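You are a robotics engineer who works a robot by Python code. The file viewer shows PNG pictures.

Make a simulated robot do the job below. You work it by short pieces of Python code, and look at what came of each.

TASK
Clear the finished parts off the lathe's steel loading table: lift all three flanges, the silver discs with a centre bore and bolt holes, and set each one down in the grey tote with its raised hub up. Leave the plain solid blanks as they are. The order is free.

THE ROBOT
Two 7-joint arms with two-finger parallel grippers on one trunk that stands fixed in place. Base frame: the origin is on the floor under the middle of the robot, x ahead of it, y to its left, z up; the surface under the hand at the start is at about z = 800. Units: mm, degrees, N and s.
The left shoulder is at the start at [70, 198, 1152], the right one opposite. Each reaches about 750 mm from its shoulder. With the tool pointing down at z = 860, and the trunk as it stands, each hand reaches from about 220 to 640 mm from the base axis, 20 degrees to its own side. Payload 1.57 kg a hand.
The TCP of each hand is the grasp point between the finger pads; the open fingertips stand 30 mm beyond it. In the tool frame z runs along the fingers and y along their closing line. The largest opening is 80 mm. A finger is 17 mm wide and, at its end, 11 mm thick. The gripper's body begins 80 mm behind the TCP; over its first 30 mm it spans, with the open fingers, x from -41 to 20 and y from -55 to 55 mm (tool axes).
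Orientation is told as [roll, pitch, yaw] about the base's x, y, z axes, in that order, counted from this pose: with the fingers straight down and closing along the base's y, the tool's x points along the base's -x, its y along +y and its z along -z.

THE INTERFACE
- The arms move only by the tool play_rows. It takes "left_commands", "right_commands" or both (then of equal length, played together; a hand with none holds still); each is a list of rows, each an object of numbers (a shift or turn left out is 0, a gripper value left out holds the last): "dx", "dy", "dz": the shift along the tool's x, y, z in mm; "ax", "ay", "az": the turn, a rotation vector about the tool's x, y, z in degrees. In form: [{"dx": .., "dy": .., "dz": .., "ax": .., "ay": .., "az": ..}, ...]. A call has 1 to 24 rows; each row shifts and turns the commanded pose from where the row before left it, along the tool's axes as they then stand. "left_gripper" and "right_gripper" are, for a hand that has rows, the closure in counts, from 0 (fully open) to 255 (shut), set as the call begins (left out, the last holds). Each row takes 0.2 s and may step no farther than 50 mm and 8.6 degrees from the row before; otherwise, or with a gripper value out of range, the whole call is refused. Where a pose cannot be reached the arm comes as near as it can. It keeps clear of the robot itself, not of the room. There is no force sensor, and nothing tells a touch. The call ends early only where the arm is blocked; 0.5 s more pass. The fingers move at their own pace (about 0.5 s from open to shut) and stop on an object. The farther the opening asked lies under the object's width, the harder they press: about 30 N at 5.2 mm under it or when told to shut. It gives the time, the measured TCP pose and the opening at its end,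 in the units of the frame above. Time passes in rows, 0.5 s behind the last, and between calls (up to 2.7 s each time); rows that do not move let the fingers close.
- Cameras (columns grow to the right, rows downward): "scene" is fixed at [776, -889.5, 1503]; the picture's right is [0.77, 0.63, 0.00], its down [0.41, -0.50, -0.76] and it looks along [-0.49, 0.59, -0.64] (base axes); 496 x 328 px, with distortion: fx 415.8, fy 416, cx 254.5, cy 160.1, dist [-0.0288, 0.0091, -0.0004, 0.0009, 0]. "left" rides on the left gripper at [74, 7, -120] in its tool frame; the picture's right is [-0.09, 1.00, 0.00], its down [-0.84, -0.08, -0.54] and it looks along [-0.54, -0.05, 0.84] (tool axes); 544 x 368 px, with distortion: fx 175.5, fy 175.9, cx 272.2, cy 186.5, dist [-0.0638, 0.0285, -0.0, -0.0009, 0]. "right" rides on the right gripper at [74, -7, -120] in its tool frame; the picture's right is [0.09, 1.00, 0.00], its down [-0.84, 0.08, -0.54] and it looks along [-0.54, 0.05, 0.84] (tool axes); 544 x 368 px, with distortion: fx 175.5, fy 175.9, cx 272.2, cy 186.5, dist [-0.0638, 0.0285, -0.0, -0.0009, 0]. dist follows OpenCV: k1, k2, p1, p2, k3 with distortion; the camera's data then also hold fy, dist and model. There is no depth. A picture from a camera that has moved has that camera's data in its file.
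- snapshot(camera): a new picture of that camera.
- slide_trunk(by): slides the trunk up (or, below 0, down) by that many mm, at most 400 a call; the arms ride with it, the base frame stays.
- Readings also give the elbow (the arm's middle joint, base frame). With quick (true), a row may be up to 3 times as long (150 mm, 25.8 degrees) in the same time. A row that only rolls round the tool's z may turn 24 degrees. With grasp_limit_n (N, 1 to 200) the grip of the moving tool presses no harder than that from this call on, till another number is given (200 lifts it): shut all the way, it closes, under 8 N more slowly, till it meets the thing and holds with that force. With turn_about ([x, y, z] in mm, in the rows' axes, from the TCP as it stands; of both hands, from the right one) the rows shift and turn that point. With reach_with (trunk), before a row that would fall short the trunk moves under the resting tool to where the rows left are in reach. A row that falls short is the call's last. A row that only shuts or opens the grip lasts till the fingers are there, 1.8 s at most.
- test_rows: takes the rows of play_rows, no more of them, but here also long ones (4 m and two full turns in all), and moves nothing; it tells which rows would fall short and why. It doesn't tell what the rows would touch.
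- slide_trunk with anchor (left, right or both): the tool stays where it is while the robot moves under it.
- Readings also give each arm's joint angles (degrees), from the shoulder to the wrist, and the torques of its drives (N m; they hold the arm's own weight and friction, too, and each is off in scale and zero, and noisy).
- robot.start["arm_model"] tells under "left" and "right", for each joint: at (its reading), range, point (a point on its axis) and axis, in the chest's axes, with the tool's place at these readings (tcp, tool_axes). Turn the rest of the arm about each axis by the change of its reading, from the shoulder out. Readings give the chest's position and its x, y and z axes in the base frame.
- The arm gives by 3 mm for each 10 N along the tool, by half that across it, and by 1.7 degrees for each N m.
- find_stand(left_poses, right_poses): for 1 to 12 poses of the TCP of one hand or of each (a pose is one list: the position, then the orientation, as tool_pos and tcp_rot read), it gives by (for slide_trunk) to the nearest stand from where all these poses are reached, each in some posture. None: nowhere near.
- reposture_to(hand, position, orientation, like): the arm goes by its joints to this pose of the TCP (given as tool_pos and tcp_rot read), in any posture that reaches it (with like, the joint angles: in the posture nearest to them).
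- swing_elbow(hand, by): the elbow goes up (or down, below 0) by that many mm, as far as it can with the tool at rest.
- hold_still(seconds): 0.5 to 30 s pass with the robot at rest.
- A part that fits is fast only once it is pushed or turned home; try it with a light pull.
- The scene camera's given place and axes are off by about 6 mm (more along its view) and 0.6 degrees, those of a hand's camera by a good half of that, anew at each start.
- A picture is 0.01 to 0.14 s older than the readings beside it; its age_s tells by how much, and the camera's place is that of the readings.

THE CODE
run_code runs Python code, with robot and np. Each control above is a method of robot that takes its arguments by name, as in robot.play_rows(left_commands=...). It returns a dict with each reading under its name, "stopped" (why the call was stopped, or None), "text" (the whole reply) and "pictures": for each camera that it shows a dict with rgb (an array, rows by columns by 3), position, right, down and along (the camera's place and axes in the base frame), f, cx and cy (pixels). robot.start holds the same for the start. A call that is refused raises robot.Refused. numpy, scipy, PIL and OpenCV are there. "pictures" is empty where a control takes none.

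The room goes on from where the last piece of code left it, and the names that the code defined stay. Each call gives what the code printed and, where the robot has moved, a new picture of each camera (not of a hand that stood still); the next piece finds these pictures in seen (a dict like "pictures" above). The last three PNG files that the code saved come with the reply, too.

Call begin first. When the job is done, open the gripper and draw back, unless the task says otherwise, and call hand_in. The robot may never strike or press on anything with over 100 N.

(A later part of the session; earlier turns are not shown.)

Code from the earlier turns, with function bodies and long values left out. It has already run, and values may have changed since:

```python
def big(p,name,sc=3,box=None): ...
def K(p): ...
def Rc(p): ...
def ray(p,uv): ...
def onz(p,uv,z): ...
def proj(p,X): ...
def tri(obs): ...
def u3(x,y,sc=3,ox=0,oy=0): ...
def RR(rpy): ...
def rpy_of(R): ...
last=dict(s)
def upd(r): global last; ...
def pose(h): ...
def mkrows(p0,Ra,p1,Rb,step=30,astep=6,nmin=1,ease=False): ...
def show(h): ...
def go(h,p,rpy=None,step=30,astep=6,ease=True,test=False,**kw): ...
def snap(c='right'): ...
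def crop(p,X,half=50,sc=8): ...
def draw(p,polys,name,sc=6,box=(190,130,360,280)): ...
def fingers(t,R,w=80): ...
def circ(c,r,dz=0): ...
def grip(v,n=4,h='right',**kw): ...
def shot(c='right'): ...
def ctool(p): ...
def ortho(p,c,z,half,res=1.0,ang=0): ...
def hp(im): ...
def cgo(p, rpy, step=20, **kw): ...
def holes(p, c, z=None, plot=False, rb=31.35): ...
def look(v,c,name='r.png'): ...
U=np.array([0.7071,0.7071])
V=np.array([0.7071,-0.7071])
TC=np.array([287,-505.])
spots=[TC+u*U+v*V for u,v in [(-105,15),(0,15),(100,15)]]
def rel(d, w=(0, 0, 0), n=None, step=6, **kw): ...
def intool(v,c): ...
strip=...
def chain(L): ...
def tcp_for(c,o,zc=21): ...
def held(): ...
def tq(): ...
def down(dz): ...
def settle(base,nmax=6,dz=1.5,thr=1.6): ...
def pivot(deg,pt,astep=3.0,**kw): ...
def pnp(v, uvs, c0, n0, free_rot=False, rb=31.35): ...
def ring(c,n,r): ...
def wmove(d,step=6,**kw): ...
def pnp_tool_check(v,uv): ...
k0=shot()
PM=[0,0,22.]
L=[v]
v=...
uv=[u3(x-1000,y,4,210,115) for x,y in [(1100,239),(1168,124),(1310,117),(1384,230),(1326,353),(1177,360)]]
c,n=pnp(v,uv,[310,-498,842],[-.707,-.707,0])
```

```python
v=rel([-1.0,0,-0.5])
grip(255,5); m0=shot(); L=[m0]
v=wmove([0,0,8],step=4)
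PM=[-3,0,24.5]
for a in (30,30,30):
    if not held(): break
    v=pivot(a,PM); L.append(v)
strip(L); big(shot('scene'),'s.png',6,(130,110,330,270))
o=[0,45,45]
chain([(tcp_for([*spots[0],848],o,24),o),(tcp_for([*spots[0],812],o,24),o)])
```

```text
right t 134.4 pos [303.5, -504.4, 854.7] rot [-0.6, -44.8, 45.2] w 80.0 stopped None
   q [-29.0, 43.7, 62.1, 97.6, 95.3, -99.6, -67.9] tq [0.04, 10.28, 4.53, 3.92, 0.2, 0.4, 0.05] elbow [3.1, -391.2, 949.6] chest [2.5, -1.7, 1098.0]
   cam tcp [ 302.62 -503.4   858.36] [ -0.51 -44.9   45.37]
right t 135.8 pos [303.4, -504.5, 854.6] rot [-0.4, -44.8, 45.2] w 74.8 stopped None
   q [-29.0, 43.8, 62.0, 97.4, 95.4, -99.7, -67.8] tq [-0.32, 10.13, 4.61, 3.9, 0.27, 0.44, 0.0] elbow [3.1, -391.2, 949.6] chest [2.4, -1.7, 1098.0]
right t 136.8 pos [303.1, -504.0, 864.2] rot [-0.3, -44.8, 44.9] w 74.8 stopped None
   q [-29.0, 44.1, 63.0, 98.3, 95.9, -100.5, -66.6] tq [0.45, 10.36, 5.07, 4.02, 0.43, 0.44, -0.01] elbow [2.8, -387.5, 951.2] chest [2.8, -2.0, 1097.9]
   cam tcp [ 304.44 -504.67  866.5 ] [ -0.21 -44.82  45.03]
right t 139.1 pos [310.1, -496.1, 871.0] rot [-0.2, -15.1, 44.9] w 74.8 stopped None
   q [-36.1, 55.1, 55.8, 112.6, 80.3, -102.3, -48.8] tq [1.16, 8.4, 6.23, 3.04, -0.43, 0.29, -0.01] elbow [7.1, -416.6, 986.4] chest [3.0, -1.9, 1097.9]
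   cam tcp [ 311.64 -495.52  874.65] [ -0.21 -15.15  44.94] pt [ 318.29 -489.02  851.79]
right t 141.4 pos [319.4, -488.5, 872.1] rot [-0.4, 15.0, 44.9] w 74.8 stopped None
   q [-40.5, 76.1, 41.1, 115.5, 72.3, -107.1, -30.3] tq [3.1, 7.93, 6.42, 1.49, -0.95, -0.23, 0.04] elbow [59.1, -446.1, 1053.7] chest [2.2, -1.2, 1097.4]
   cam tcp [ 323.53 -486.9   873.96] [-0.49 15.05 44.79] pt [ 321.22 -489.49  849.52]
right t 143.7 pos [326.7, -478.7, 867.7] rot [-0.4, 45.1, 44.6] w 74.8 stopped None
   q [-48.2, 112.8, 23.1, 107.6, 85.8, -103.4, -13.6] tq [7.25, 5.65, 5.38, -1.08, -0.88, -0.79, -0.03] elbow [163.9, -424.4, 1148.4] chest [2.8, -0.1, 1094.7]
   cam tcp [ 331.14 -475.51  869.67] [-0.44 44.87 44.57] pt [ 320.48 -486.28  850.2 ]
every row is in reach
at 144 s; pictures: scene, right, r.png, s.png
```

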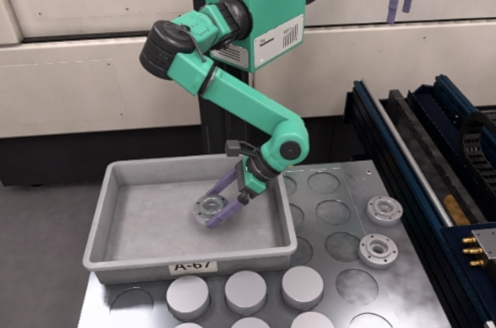

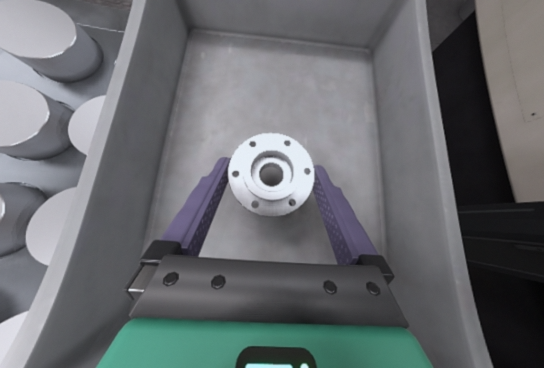

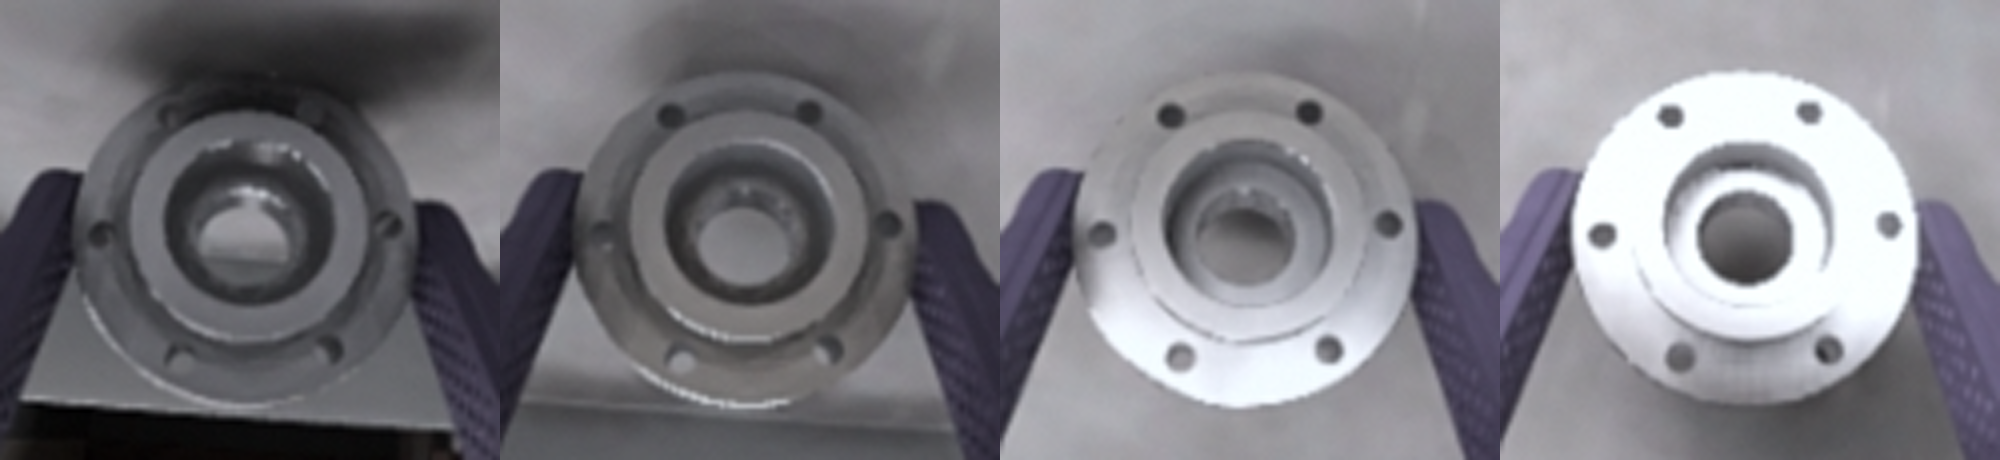

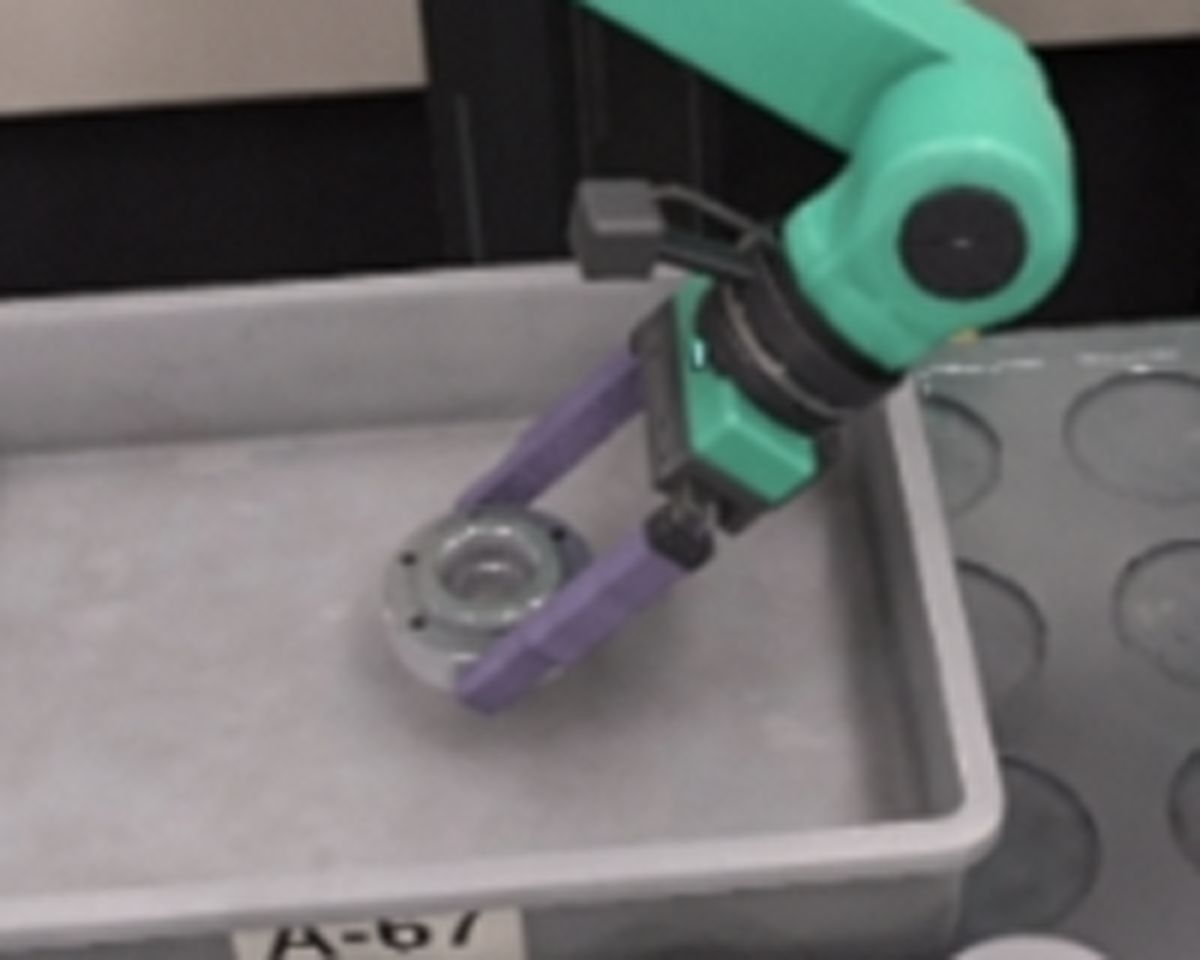

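```python
o=[0,45,45]; P1=TC-100*U+5*V
def tcp_for2(c,o,pm): return np.array(c,float)-RR(o)@np.array(pm,float)
v=cgo(tcp_for2([*P1,835],o,PM),o,step=14)
if held():
    v=cgo(tcp_for2([*P1,821],o,PM),o,step=6); b=[tq()]
    down(1.3); b.append(tq()); print(b)
    v=settle(np.mean(b,0),nmax=8,dz=1.3,thr=1.3)
strip([m0,v]); big(shot('scene'),'s.png',6,(90,110,290,270))
```

```text
right t 147.1 pos [227.3, -572.4, 851.9] rot [-0.3, 45.3, 44.8] w 74.8 stopped None
   q [-6.1, 115.8, -35.3, 114.1, 79.1, -83.8, -22.0] tq [4.06, 11.24, 4.1, -1.7, -0.76, -0.71, 0.03] elbow [102.5, -426.6, 1190.1] chest [2.6, -0.4, 1098.1]
   cam tcp [ 230.13 -569.14  853.26] [-0.31 45.18 44.85]
right t 148.4 pos [228.3, -572.3, 839.5] rot [0.6, 45.2, 45.3] w 74.8 stopped None
   q [-8.1, 113.3, -34.1, 112.7, 77.7, -84.1, -21.7] tq [3.86, 11.16, 3.96, -1.4, -0.76, -0.62, 0.02] elbow [106.6, -435.1, 1177.2] chest [2.7, -0.5, 1098.1]
   cam tcp [ 229.53 -567.31  840.1 ] [ 0.64 45.14 45.41]
[array([ 3.86, 11.16,  3.96, -1.4 , -0.76, -0.62,  0.02]), array([ 3.26, 10.42,  4.32, -1.67, -0.8 , -0.67,  0.03])]
0 read z 836.7 cam z 837.4 w 74.8 tq [ 3.36 10.74  4.06 -1.46 -0.79 -0.61  0.05] drop 0.14
1 read z 836.3 cam z 836.1 w 74.8 tq [ 3.05 10.31  4.08 -1.43 -0.8  -0.68  0.02] drop 0.61
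2 read z 834.1 cam z 834.9 w 74.8 tq [ 3.62 10.71  4.08 -1.49 -0.76 -0.62  0.02] drop 0.08
3 read z 833.6 cam z 834.6 w 74.8 tq [ 3.49 10.37  4.4  -1.58 -0.8  -0.66  0.04] drop 0.3
4 read z 832.2 cam z 834.7 w 74.8 tq [ 3.07 10.2   4.06 -1.39 -0.79 -0.67  0.03] drop 0.71
5 read z 831.0 cam z 833.6 w 74.8 tq [ 2.97  9.93  4.29 -1.27 -0.65 -0.6   0.  ] drop 0.92
6 read z 830.9 cam z 832.9 w 74.8 tq [ 2.6   8.55  3.7  -0.57 -0.21 -0.16 -0.09] drop 2.53
at 152 s; pictures: scene, right, r.png, s.png
```

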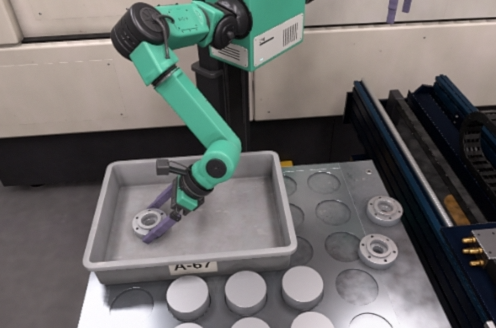

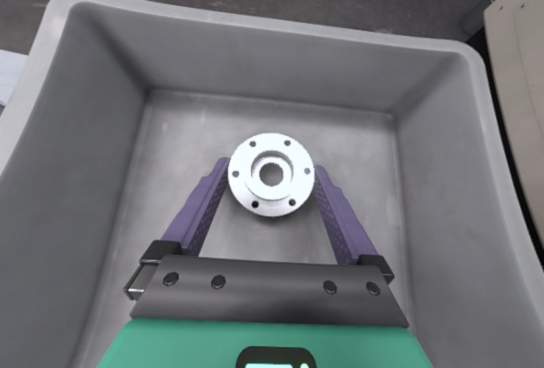

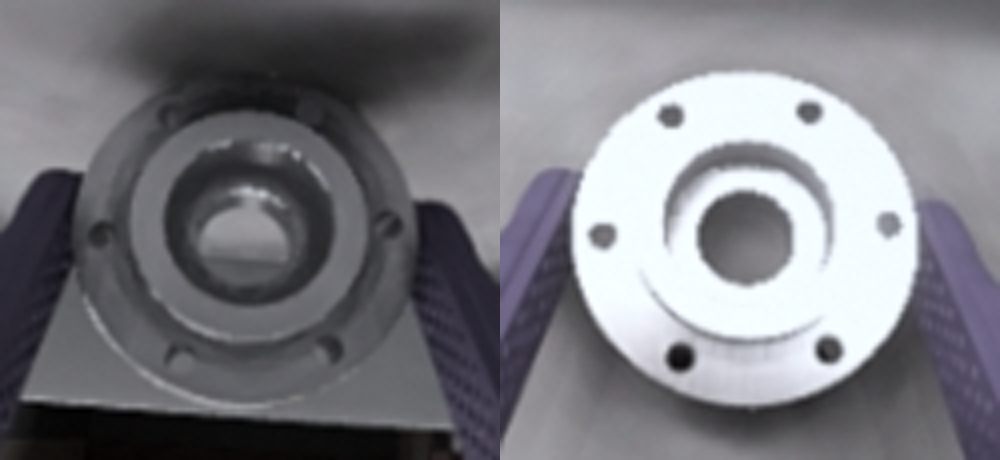

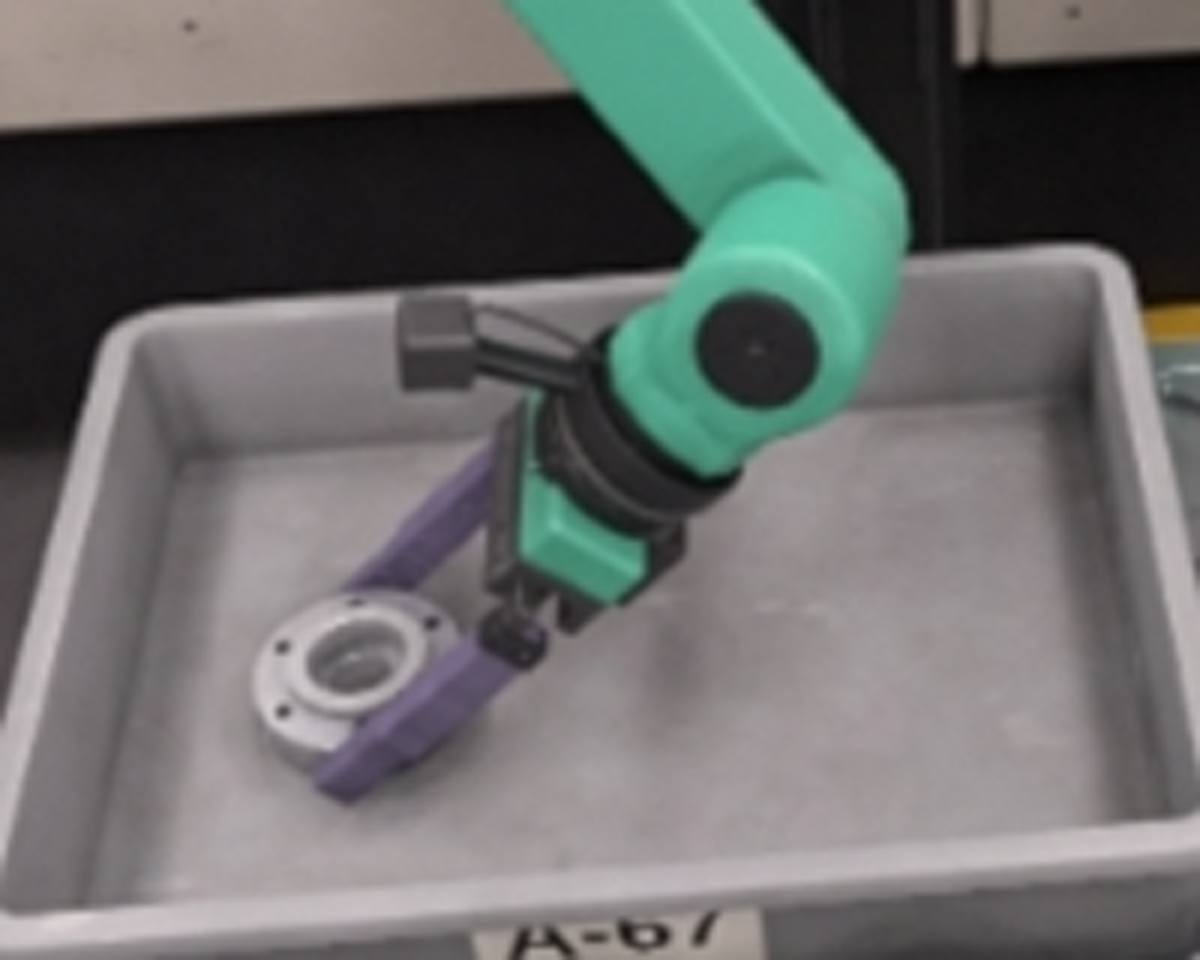

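```python
down(-0.5); grip(0,4)
v=wmove([8,8,40],step=10); a0=v
v=cgo([320,-485,915],[0,40,45],step=25)
v=cgo([340,-460,935],[0,0,25],step=25)
v=cgo([450,-330,940],[0,-15,0],step=30)
v=cgo([540,-270,915],[0,-20,-5],step=30)
big(v,'r.png',5,(170,90,380,260)); big(shot('scene'),'s.png',4,(70,110,430,290))
```

```text
right t 153.7 pos [228.5, -570.5, 831.2] rot [0.0, 44.9, 45.0] w 80.0 stopped None
   q [-9.1, 111.7, -33.7, 111.7, 76.5, -83.8, -21.3] tq [3.06, 9.22, 4.02, -1.2, -0.38, 0.04, -0.04] elbow [104.6, -436.5, 1171.0] chest [1.9, -1.1, 1097.6]
right t 155.7 pos [235.4, -565.5, 870.5] rot [0.3, 44.9, 45.1] w 80.1 stopped None
   q [-4.0, 117.0, -33.4, 114.8, 81.7, -86.6, -23.6] tq [3.65, 10.2, 4.06, -1.46, -0.53, -0.46, 0.02] elbow [99.0, -430.8, 1196.5] chest [1.1, -0.9, 1098.9]
   cam tcp [ 239.57 -563.09  872.3 ] [ 0.42 44.8  45.24]
right t 157.6 pos [317.0, -486.9, 912.8] rot [-0.3, 40.4, 45.1] w 80.1 stopped None
   q [-23.0, 115.3, 3.5, 112.6, 91.7, -100.6, -18.1] tq [5.61, 7.55, 4.93, -1.95, -0.63, -0.28, -0.05] elbow [137.6, -423.5, 1185.7] chest [1.4, -0.6, 1099.2]
   cam tcp [ 319.88 -483.07  913.97] [-0.17 40.47 45.1 ]
right t 160.7 pos [337.0, -463.8, 933.5] rot [0.2, 0.3, 24.9] w 80.1 stopped None
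   q [27.6, 116.8, -33.1, 115.8, 110.5, -77.8, -15.2] tq [2.9, 8.8, 5.79, -1.77, -0.55, 0.14, 0.0] elbow [45.1, -429.4, 1198.6] chest [1.0, -0.8, 1099.2]
   cam tcp [ 338.53 -463.63  936.86] [ 0.21  0.2  24.83]
right t 163.6 pos [447.1, -330.3, 935.9] rot [0.1, -15.3, 0.1] w 80.1 stopped None
   q [-12.4, 106.0, 13.4, 124.9, 93.3, -69.5, 40.0] tq [4.8, 7.42, 6.23, -0.92, -0.62, 0.39, 0.05] elbow [114.5, -435.4, 1163.6] chest [1.7, -1.0, 1097.3]
   cam tcp [ 446.99 -329.86  939.12] [  0.17 -15.23  -0.17]
right t 165.2 pos [540.1, -269.4, 914.7] rot [-0.2, -19.8, -4.6] w 80.1 stopped None
   q [-42.5, 132.9, 30.8, 109.3, 96.4, -50.2, 54.6] tq [8.82, 3.18, 5.13, -2.4, -0.74, 0.35, 0.05] elbow [209.0, -368.9, 1215.8] chest [3.4, -0.5, 1097.2]
   cam tcp [ 540.89 -267.28  917.34] [ -0.07 -19.82  -4.65]
at 165 s; pictures: scene, right, r.png, s.png
```

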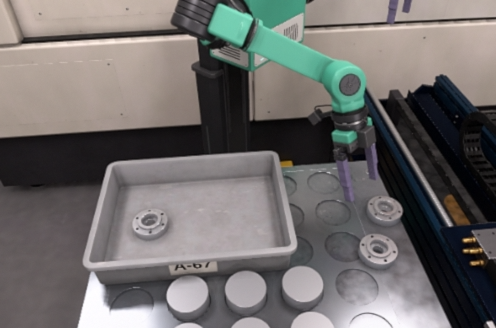

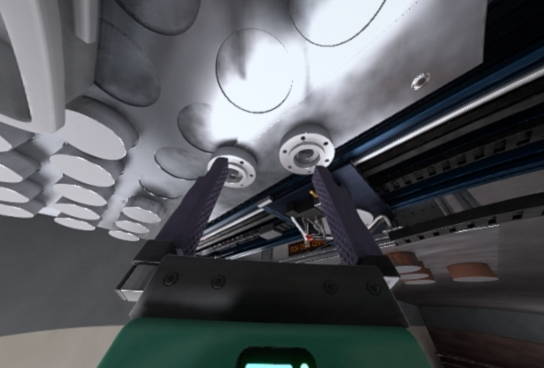

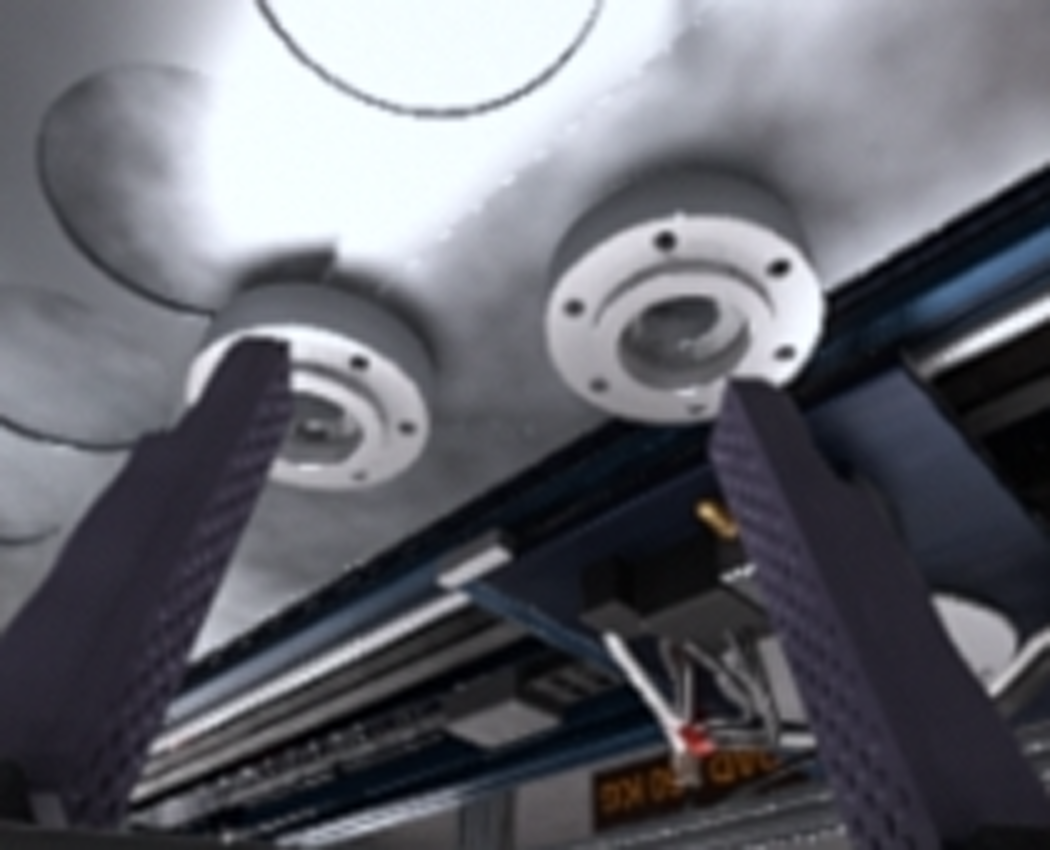

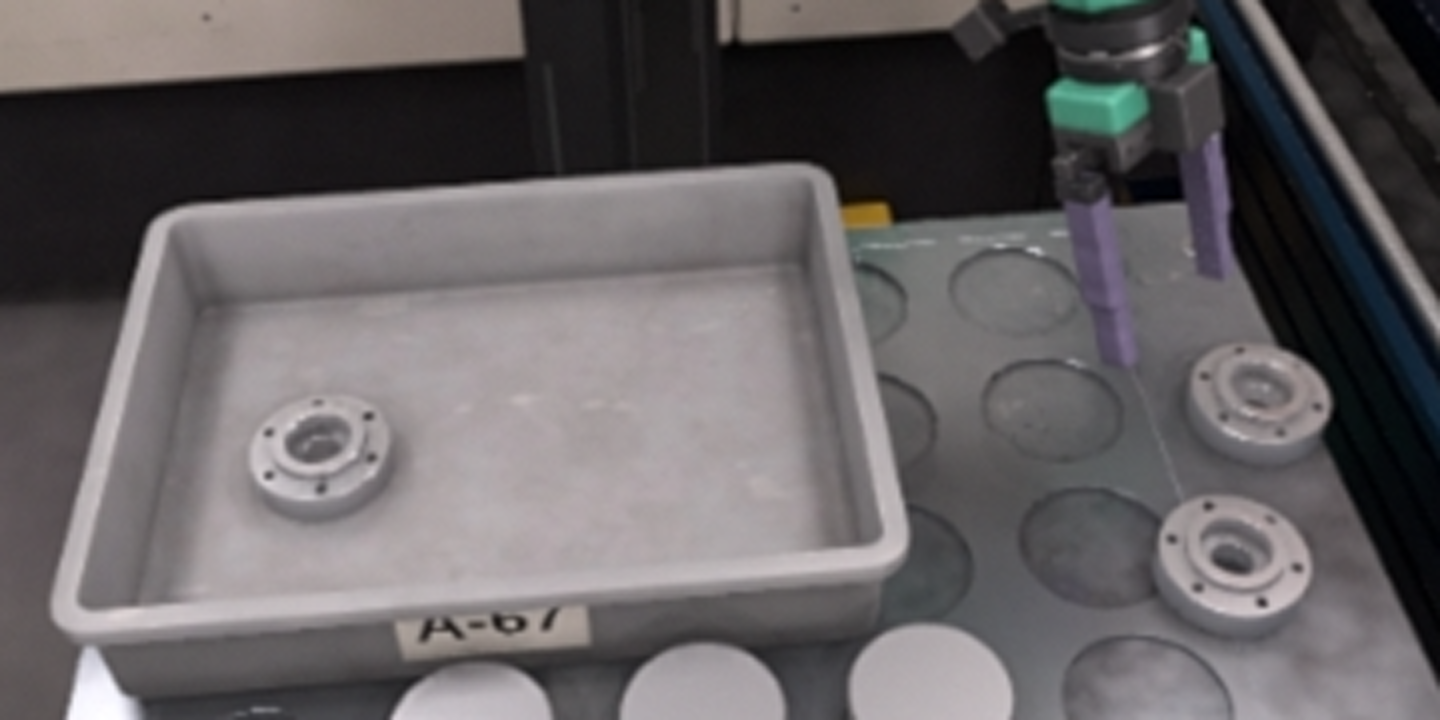

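```python
uv=[u3(x,y,5,170,90) for x,y in [(665,240),(780,267),(785,353),(694,408),(598,385),(574,307)]]
B,nB=pnp(v,uv,[597,-225,819],[0,0,1],free_rot=True)
B=np.array([*holes(v,[B[0],B[1],819.])[0]])
C=onz(v,u3(310,410,5,170,90),819); print(C); C=holes(v,C)[0]
upd(robot.slide_trunk(by=-70,anchor='right')); show('right')
for pt in (-12,-16,-20):
    o=[0,pt,-5]; print(pt); chain([(tcp_for([B[0],B[1],850],o,25),o),(tcp_for([B[0],B[1],808],o,25),o)])
for pt in (-16,-20,-25):
    o=[0,pt,-14]; print('C',pt); chain([(tcp_for([C[0],C[1],850],o,25),o),(tcp_for([C[0],C[1],808],o,25),o)])
```

```text
rms 0.17 face [ 596.59 -222.38  820.69] n [-0.01  0.    1.  ] | tool: face [-16.03  49.39 108.47] n [-0.33  0.   -0.94] mid [-12.89  49.38 117.43]
holes centre [ 598.2  -221.89  819.  ] r 31.62 phase 16.5 score 43.1 scaled [ 596.77 -222.25  820.57]
[ 635.41 -333.07  819.  ]
holes centre [ 638.61 -334.82  819.  ] r 32.29 phase 22.3 score 32.2 scaled [ 632.55 -332.76  824.37]
right t 167.0 pos [541.3, -269.3, 914.8] rot [-0.2, -19.9, -4.7] w 80.1 stopped None
   q [-35.8, 132.4, 35.9, 106.2, 105.1, -60.2, 48.2] tq [7.83, 4.42, 5.76, -3.1, -0.63, 0.34, 0.06] elbow [194.5, -372.9, 1162.8] chest [2.6, -1.2, 1027.5]
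-12
every row is in reach
-16
every row is in reach
-20
every row is in reach
C -16
right hand would fall short: row 2 (row 2: joint 1, 2 at its end (1 is at the shoulder); short by 10.0 mm and 0.0 degrees; another posture of the arm reaches the last pose; with reach_with the robot looks for a place from which the rows are in reach)
C -20
every row is in reach
C -25
every row is in reach
at 167 s; pictures: scene, left
```

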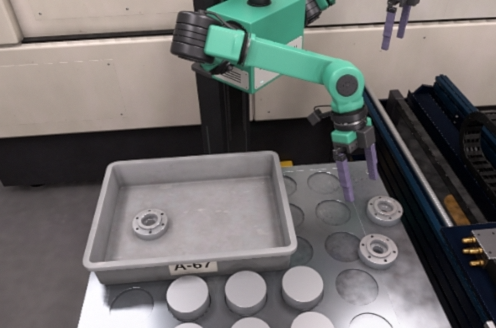

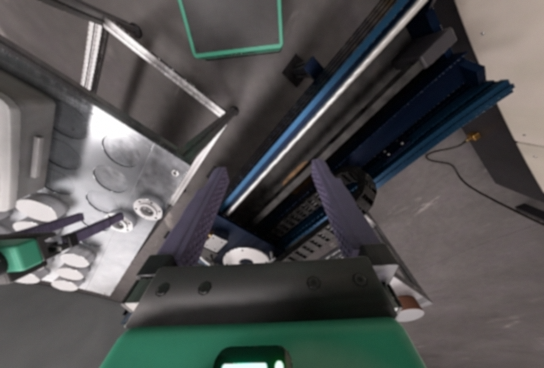

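```python
def meas(v,c,name='r.png'):
    cc,c3,hh=holes(v,c); cc,c3,hh=holes(v,c3); t,R=ctool(v)
    mid=R.T@(c3-[0,0,9.5]-t); print('   mid in tool',mid)
    if name: draw(v,fingers(t,R,last['right_grip_width'])+[(circ(c3,38),(255,0,0)),(circ(c3,38,-19),(0,200,0))]+[(circ(h,2.2),(255,0,0)) for h in hh],name,8,(195,115,350,240))
    return c3,mid
oB=[0,-18,-5]; B=np.array([596.8,-222.2,820.5]); GM=np.array([-1,0,25.7])
v=cgo(tcp_for2(B+[0,0,-9.5+45],oB,GM),oB,step=20)
B,mid=meas(v,B,None)
t,R=ctool(v)
v=rel(mid-GM+R.T@[0,0,23],step=8)
B,mid=meas(v,B)
```

```text
right t 168.6 pos [588.1, -222.2, 875.2] rot [-0.1, -18.0, -5.2] w 80.1 stopped None
   q [-53.7, 143.7, 46.5, 91.5, 104.8, -59.4, 50.5] tq [11.04, 1.71, 4.84, -2.65, -0.79, 0.34, 0.04] elbow [254.0, -330.4, 1139.4] chest [3.2, -0.7, 1028.3]
   cam tcp [ 589.45 -220.38  878.65] [  0.01 -18.03  -5.12]
holes centre [ 597.08 -222.2   820.5 ] r 31.34 phase 16.7 score 46.5 scaled [ 597.11 -222.2   820.46]
holes centre [ 597.13 -222.2   820.46] r 31.34 phase 16.7 score 46.5 scaled [ 597.16 -222.2   820.43]
   mid in tool [13.49 -1.13 66.83]
right t 169.9 pos [587.6, -222.8, 856.1] rot [-0.1, -18.2, -5.2] w 80.1 stopped None
   q [-55.3, 143.5, 45.0, 92.5, 102.9, -56.6, 51.9] tq [10.12, 1.48, 5.11, -2.65, -0.74, 0.34, 0.05] elbow [257.6, -329.8, 1133.6] chest [3.1, -0.7, 1028.2]
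   cam tcp [ 588.14 -222.91  858.92] [ -0.09 -18.23  -5.12]
holes centre [ 596.9  -223.55  820.43] r 31.57 phase 16.7 score 44.4 scaled [ 596.09 -223.51  821.31]
holes centre [ 596.09 -223.51  821.31] r 31.31 phase 16.6 score 44.4 scaled [ 596.24 -223.52  821.15]
   mid in tool [ 7.07  0.19 47.43]
at 170 s; pictures: scene, right, r.png
```

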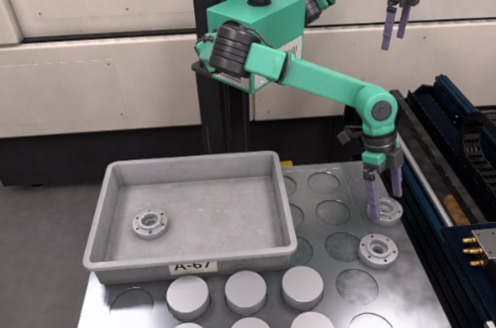

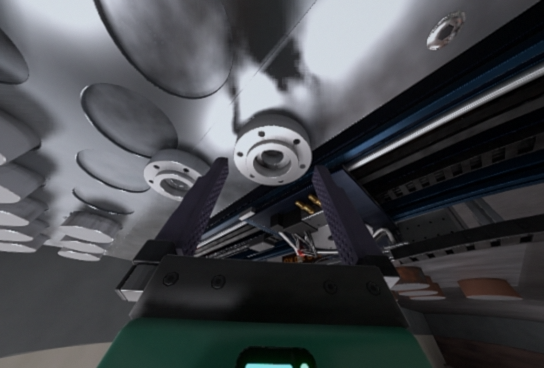

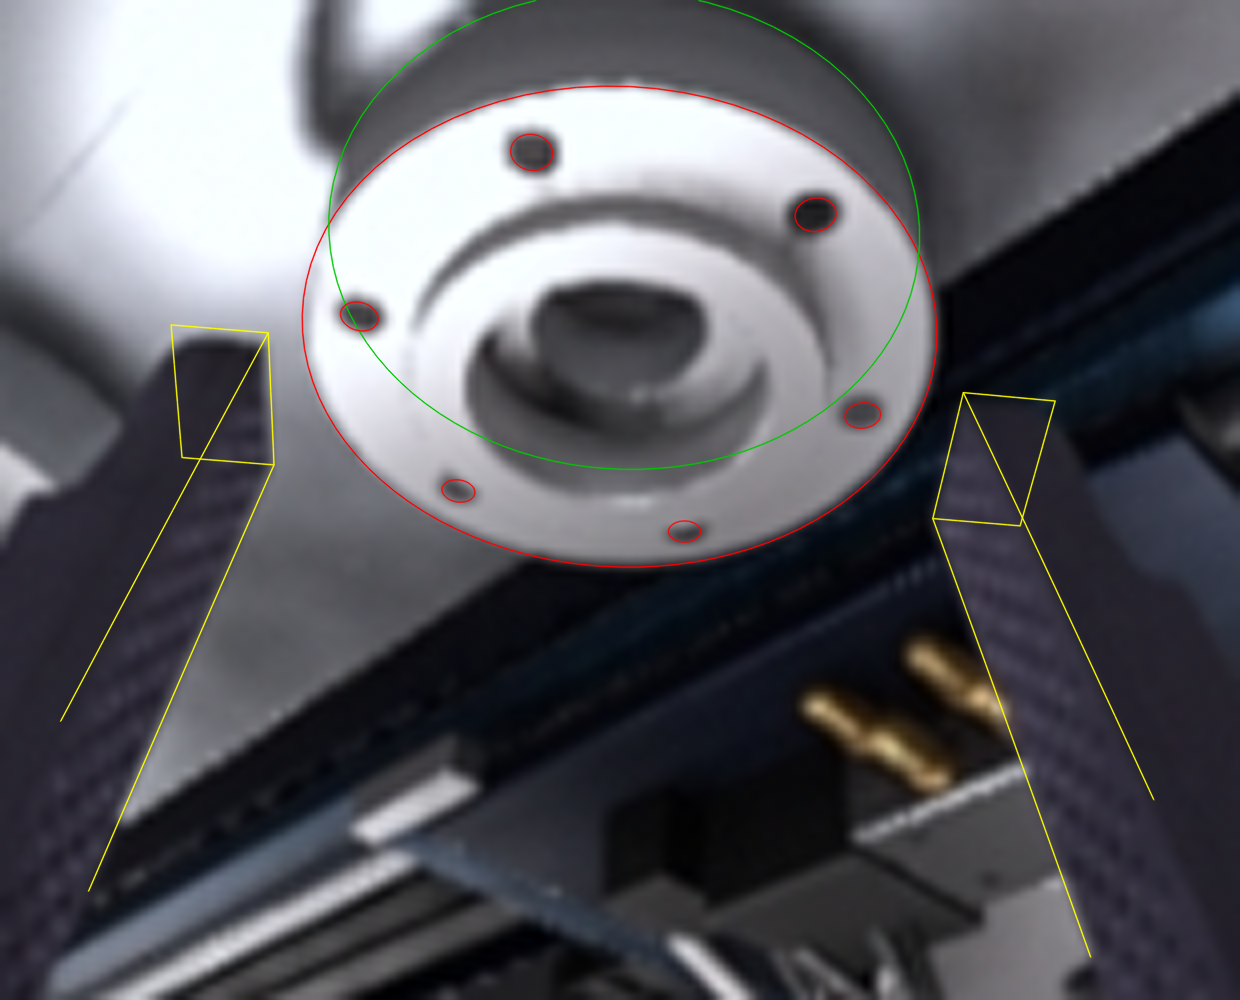

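```python
t,R=ctool(v)
v=rel(mid-GM+R.T@[0,0,3],step=5)
B,mid=meas(v,B,None)
v=rel(mid-GM,step=3)
B,mid=meas(v,B)
big(shot('scene'),'s.png',8,(330,150,430,280))
```

```text
right t 171.6 pos [585.5, -223.4, 835.0] rot [-0.1, -18.2, -5.2] w 80.1 stopped None
   q [-57.0, 143.4, 43.5, 93.5, 100.8, -53.8, 53.6] tq [10.2, 1.7, 5.19, -2.5, -0.71, 0.35, 0.03] elbow [258.9, -330.5, 1126.9] chest [3.1, -0.7, 1028.2]
   cam tcp [ 586.45 -223.19  838.55] [ -0.03 -18.29  -5.28]
holes centre [ 596.85 -223.02  821.15] r 31.57 phase 16.5 score 37.5 scaled [ 596.01 -222.99  821.91]
holes centre [ 595.91 -223.07  821.91] r 31.29 phase 16.4 score 37.5 scaled [ 596.15 -223.08  821.69]
   mid in tool [-0.88  1.01 28.06]
right t 172.4 pos [588.5, -222.0, 833.6] rot [-0.1, -18.2, -5.2] w 80.1 stopped None
   q [-57.5, 143.8, 43.5, 93.0, 100.8, -53.6, 53.5] tq [10.38, 2.18, 5.35, -2.8, -0.65, 0.3, 0.0] elbow [259.3, -331.4, 1125.0] chest [3.1, -0.7, 1028.2]
   cam tcp [ 588.27 -222.14  836.5 ] [  0.03 -18.17  -5.15]
holes centre [ 596.52 -222.67  821.69] r 31.29 phase 16.4 score 36.2 scaled [ 596.75 -222.68  821.49]
holes centre [ 596.76 -222.66  821.49] r 31.33 phase 16.6 score 36.2 scaled [ 596.83 -222.66  821.43]
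   mid in tool [-0.48  0.24 26.03]
at 172 s; pictures: scene, right, r.png, s.png
```

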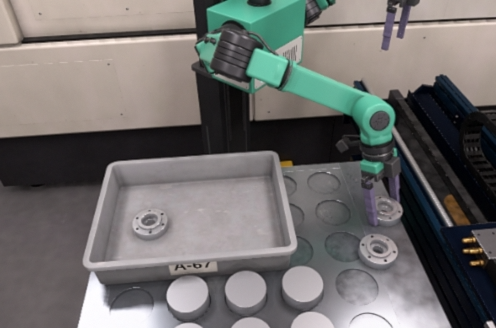

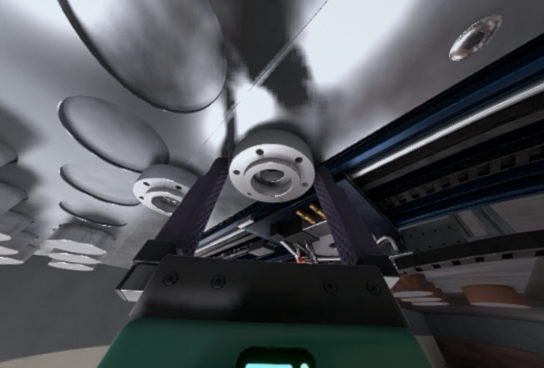

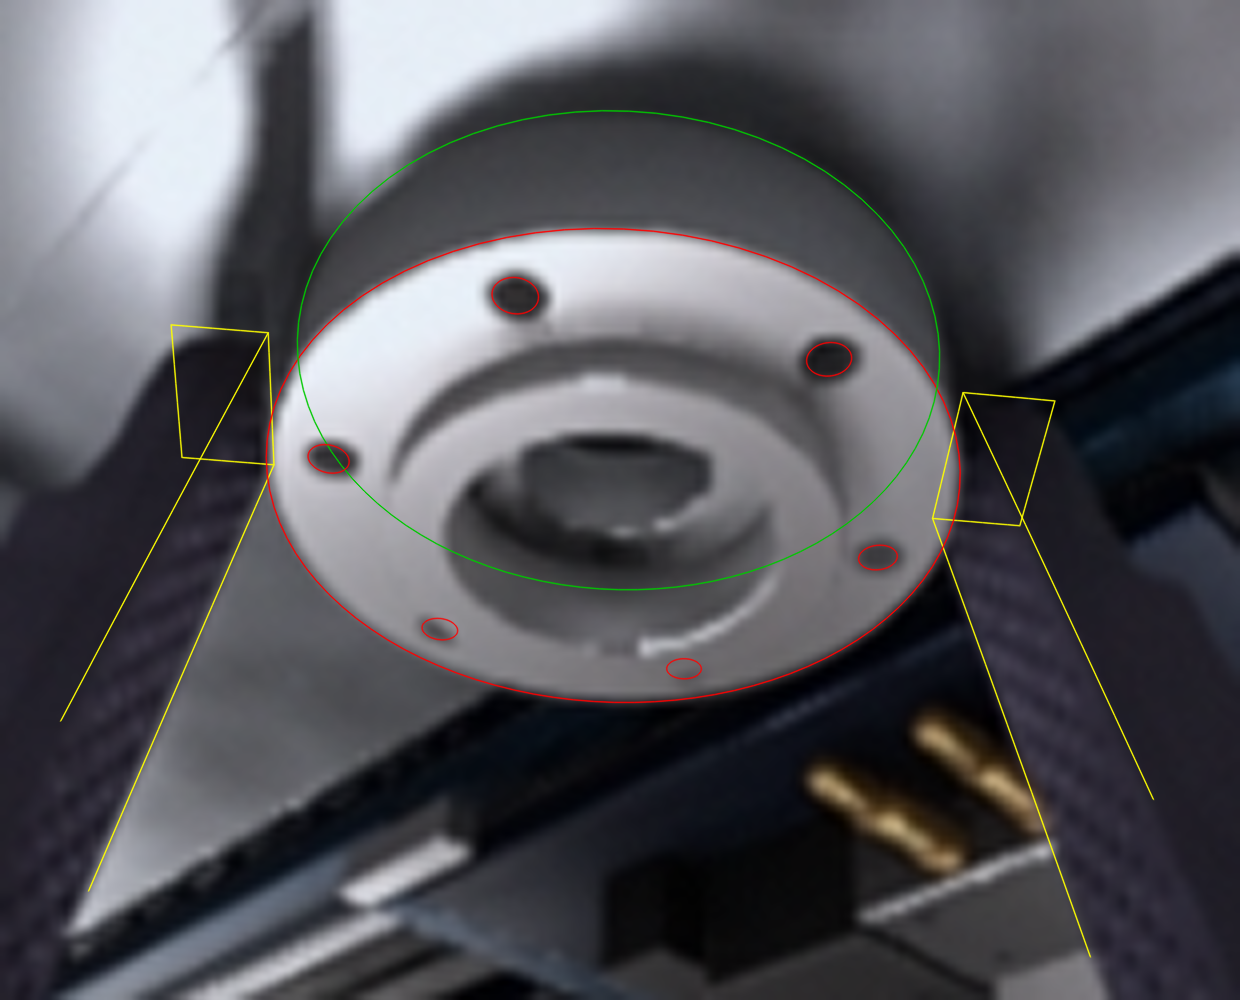

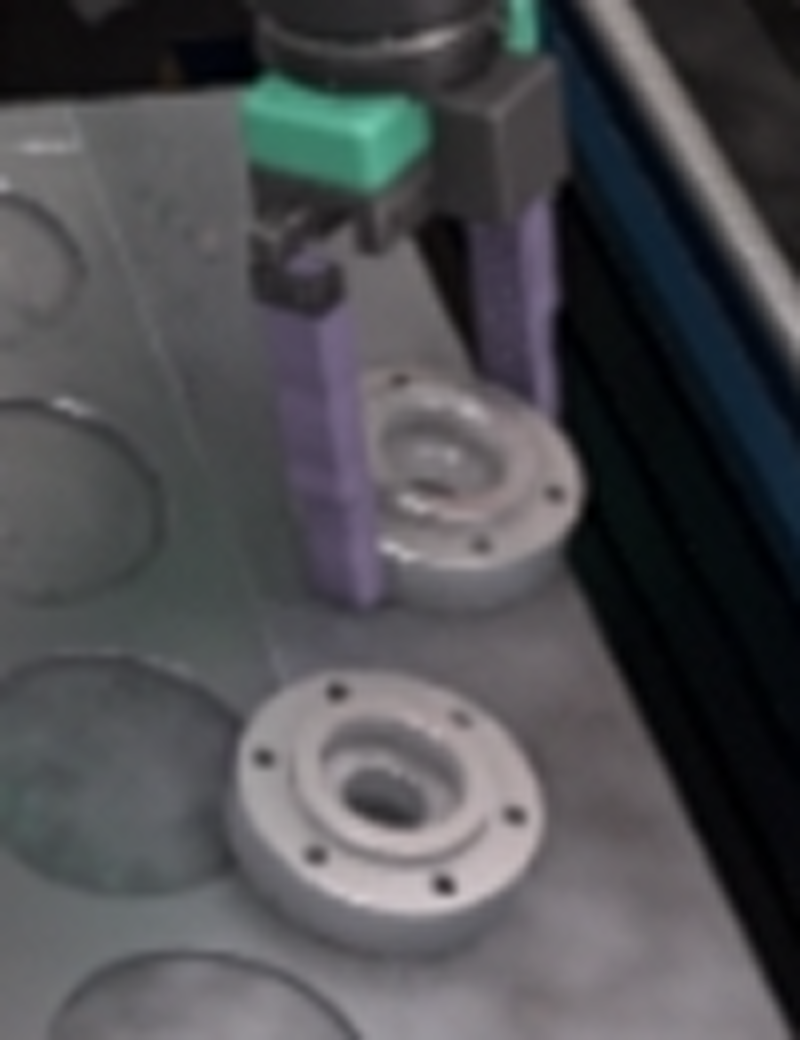

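```python
down(0.7)
grip(255,5); g0=shot(); gB=ctool(g0); print(gB[0],rpy_of(gB[1])); B,midB=meas(g0,B,None)
v=wmove([0,0,15],step=5); L=[g0,v]
if held():
    v=cgo([500,-245,852],[0,-18.2,-5],step=12); L.append(v)
if held():
    upd(robot.hold_still(seconds=3)); show('right'); L.append(shot())
strip(L)
```

```text
right t 174.4 pos [587.3, -222.9, 831.7] rot [-0.1, -18.2, -5.2] w 74.8 stopped None
   q [-57.4, 143.7, 43.4, 93.3, 100.7, -53.5, 53.8] tq [10.58, 1.54, 5.01, -2.81, -0.63, 0.18, 0.0] elbow [260.4, -330.0, 1126.3] chest [3.2, -0.6, 1028.2]
[ 587.46 -222.28  834.39] [  0.04 -18.15  -5.15]
holes centre [ 595.71 -223.04  821.43] r 31.2 phase 16.8 score 35.5 scaled [ 596.27 -223.06  820.94]
holes centre [ 596.27 -223.09  820.94] r 31.31 phase 16.6 score 35.6 scaled [ 596.4  -223.09  820.82]
   mid in tool [-1.35 -0.02 24.72]
right t 175.7 pos [587.7, -221.7, 849.4] rot [0.0, -17.9, -5.2] w 74.8 stopped None
   q [-55.8, 143.6, 44.5, 93.0, 102.3, -55.7, 52.6] tq [11.24, 1.78, 5.72, -3.4, -0.82, 0.3, -0.03] elbow [255.7, -331.4, 1132.8] chest [3.4, -0.8, 1028.2]
   cam tcp [ 587.63 -222.09  850.87] [  0.08 -18.14  -5.25]
right t 178.4 pos [501.0, -245.5, 848.6] rot [0.1, -18.1, -4.8] w 74.8 stopped None
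   q [-39.8, 126.4, 33.7, 120.2, 91.5, -56.9, 61.6] tq [8.27, 3.88, 6.17, -2.42, -0.79, 0.24, -0.01] elbow [194.1, -390.5, 1136.8] chest [2.9, -1.0, 1028.2]
   cam tcp [ 500.18 -243.98  851.57] [  0.1  -18.15  -4.78]
right t 181.4 pos [501.1, -245.6, 848.5] rot [0.0, -18.0, -4.7] w 74.8 stopped None
   q [-39.9, 126.4, 33.7, 120.2, 91.5, -57.0, 61.6] tq [8.21, 4.0, 6.16, -2.21, -0.9, 0.33, 0.04] elbow [194.1, -390.5, 1136.8] chest [3.0, -1.0, 1028.2]
at 181 s; pictures: scene, right, r.png
```

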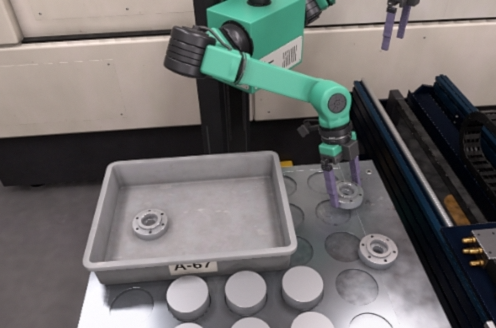

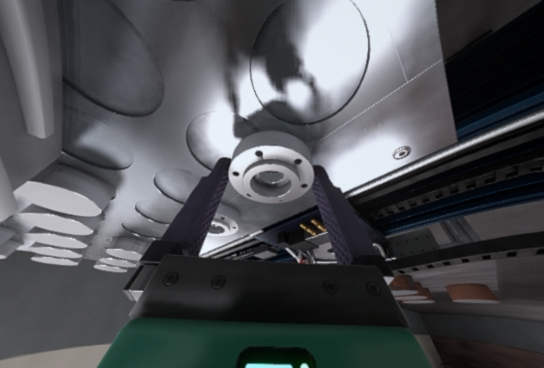

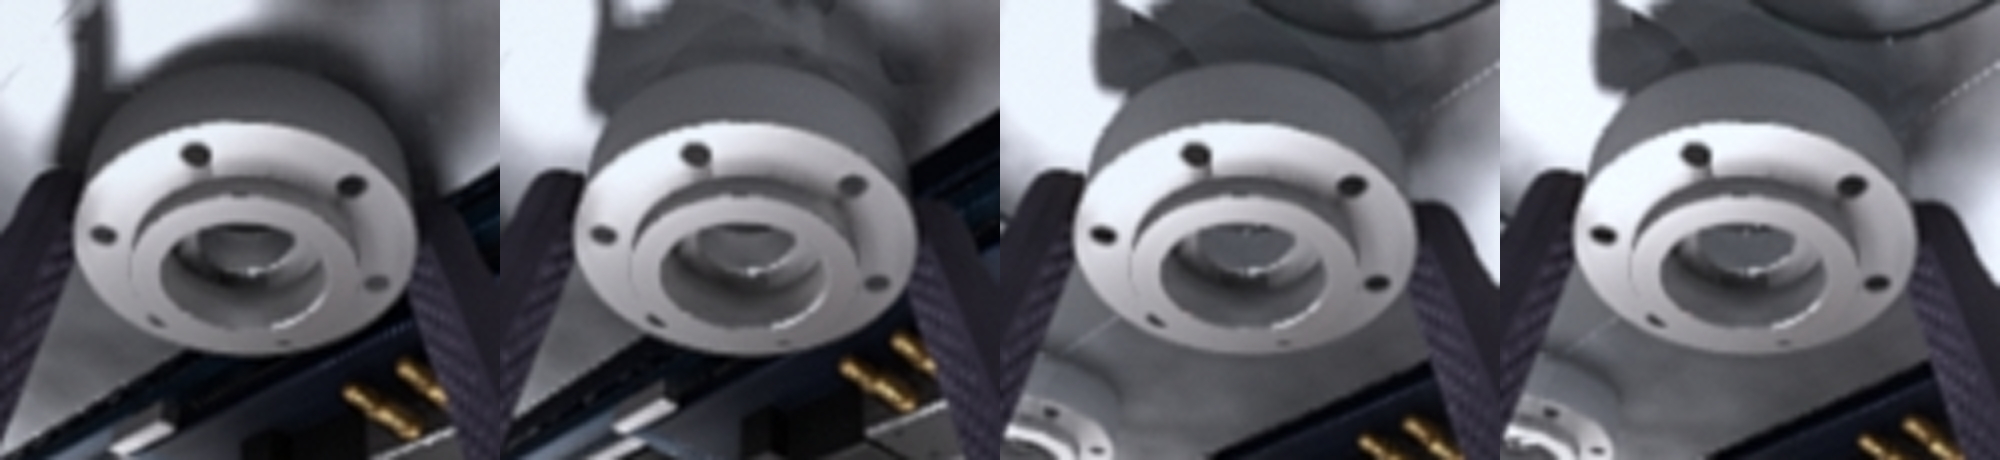

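```python
upd(robot.slide_trunk(by=72)); show('right'); L=[shot()]
P2=TC+0*U+55*V; oP=[0,-18.15,-15]
tp=tcp_for2([*P2,0],oP,midB)
route=[([440,-340,922],[0,-18.15,-8]),([370,-450,922],oP),([tp[0],tp[1],915],oP),([tp[0],tp[1],847],oP)]
chain(route+[([tp[0],tp[1],832],oP)])
for p_,o in route:
    if not held(): break
    v=cgo(p_,o,step=15); L.append(v)
strip(L[:1]+L[2:]); big(shot('scene'),'s.png',4,(70,110,430,290))
```

```text
right t 182.8 pos [499.9, -246.3, 919.4] rot [0.0, -18.0, -4.7] w 74.8 stopped None
   q [-40.0, 126.3, 34.0, 120.1, 91.6, -57.2, 61.5] tq [8.56, 3.19, 6.32, -2.08, -0.82, 0.23, -0.04] elbow [188.3, -391.8, 1208.5] chest [3.8, -0.3, 1099.1]
every row is in reach
right t 186.4 pos [438.1, -340.9, 919.0] rot [0.2, -18.1, -8.0] w 74.8 stopped None
   q [-16.8, 90.7, 18.2, 129.5, 77.9, -78.4, 49.0] tq [5.77, 7.73, 6.97, 0.15, -0.85, 0.4, 0.01] elbow [99.2, -450.0, 1101.5] chest [2.7, -1.4, 1099.6]
   cam tcp [ 438.27 -338.57  923.7 ] [  0.29 -18.09  -8.13]
right t 189.5 pos [369.8, -451.0, 918.4] rot [-0.2, -18.4, -15.2] w 74.8 stopped None
   q [-24.5, 57.4, 42.5, 128.3, 63.6, -101.9, 27.4] tq [2.33, 8.45, 5.64, 2.76, -0.84, 0.45, 0.01] elbow [37.8, -417.5, 981.2] chest [2.4, -1.8, 1099.6]
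   cam tcp [ 370.64 -450.02  920.95] [ -0.12 -18.46 -15.12]
right t 192.5 pos [315.1, -541.9, 912.5] rot [-0.5, -17.9, -14.9] w 74.8 stopped None
   q [-28.3, 51.2, 56.3, 116.7, 62.7, -103.5, 6.1] tq [1.65, 10.04, 5.28, 3.07, -0.61, 0.54, 0.02] elbow [18.8, -410.5, 973.0] chest [2.3, -1.5, 1101.4]
   cam tcp [ 316.79 -541.5   914.68] [ -0.37 -18.12 -14.91]
right t 194.6 pos [316.1, -540.2, 843.0] rot [0.2, -18.1, -15.0] w 74.8 stopped None
   q [-30.8, 45.0, 49.1, 114.8, 56.6, -93.3, 3.2] tq [0.86, 8.86, 5.8, 4.25, -0.76, 0.63, -0.02] elbow [2.0, -387.6, 953.4] chest [2.3, -1.4, 1101.4]
   cam tcp [ 317.11 -541.15  846.57] [  0.17 -18.19 -15.07]
at 195 s; pictures: scene, right, left, r.png, s.png
```

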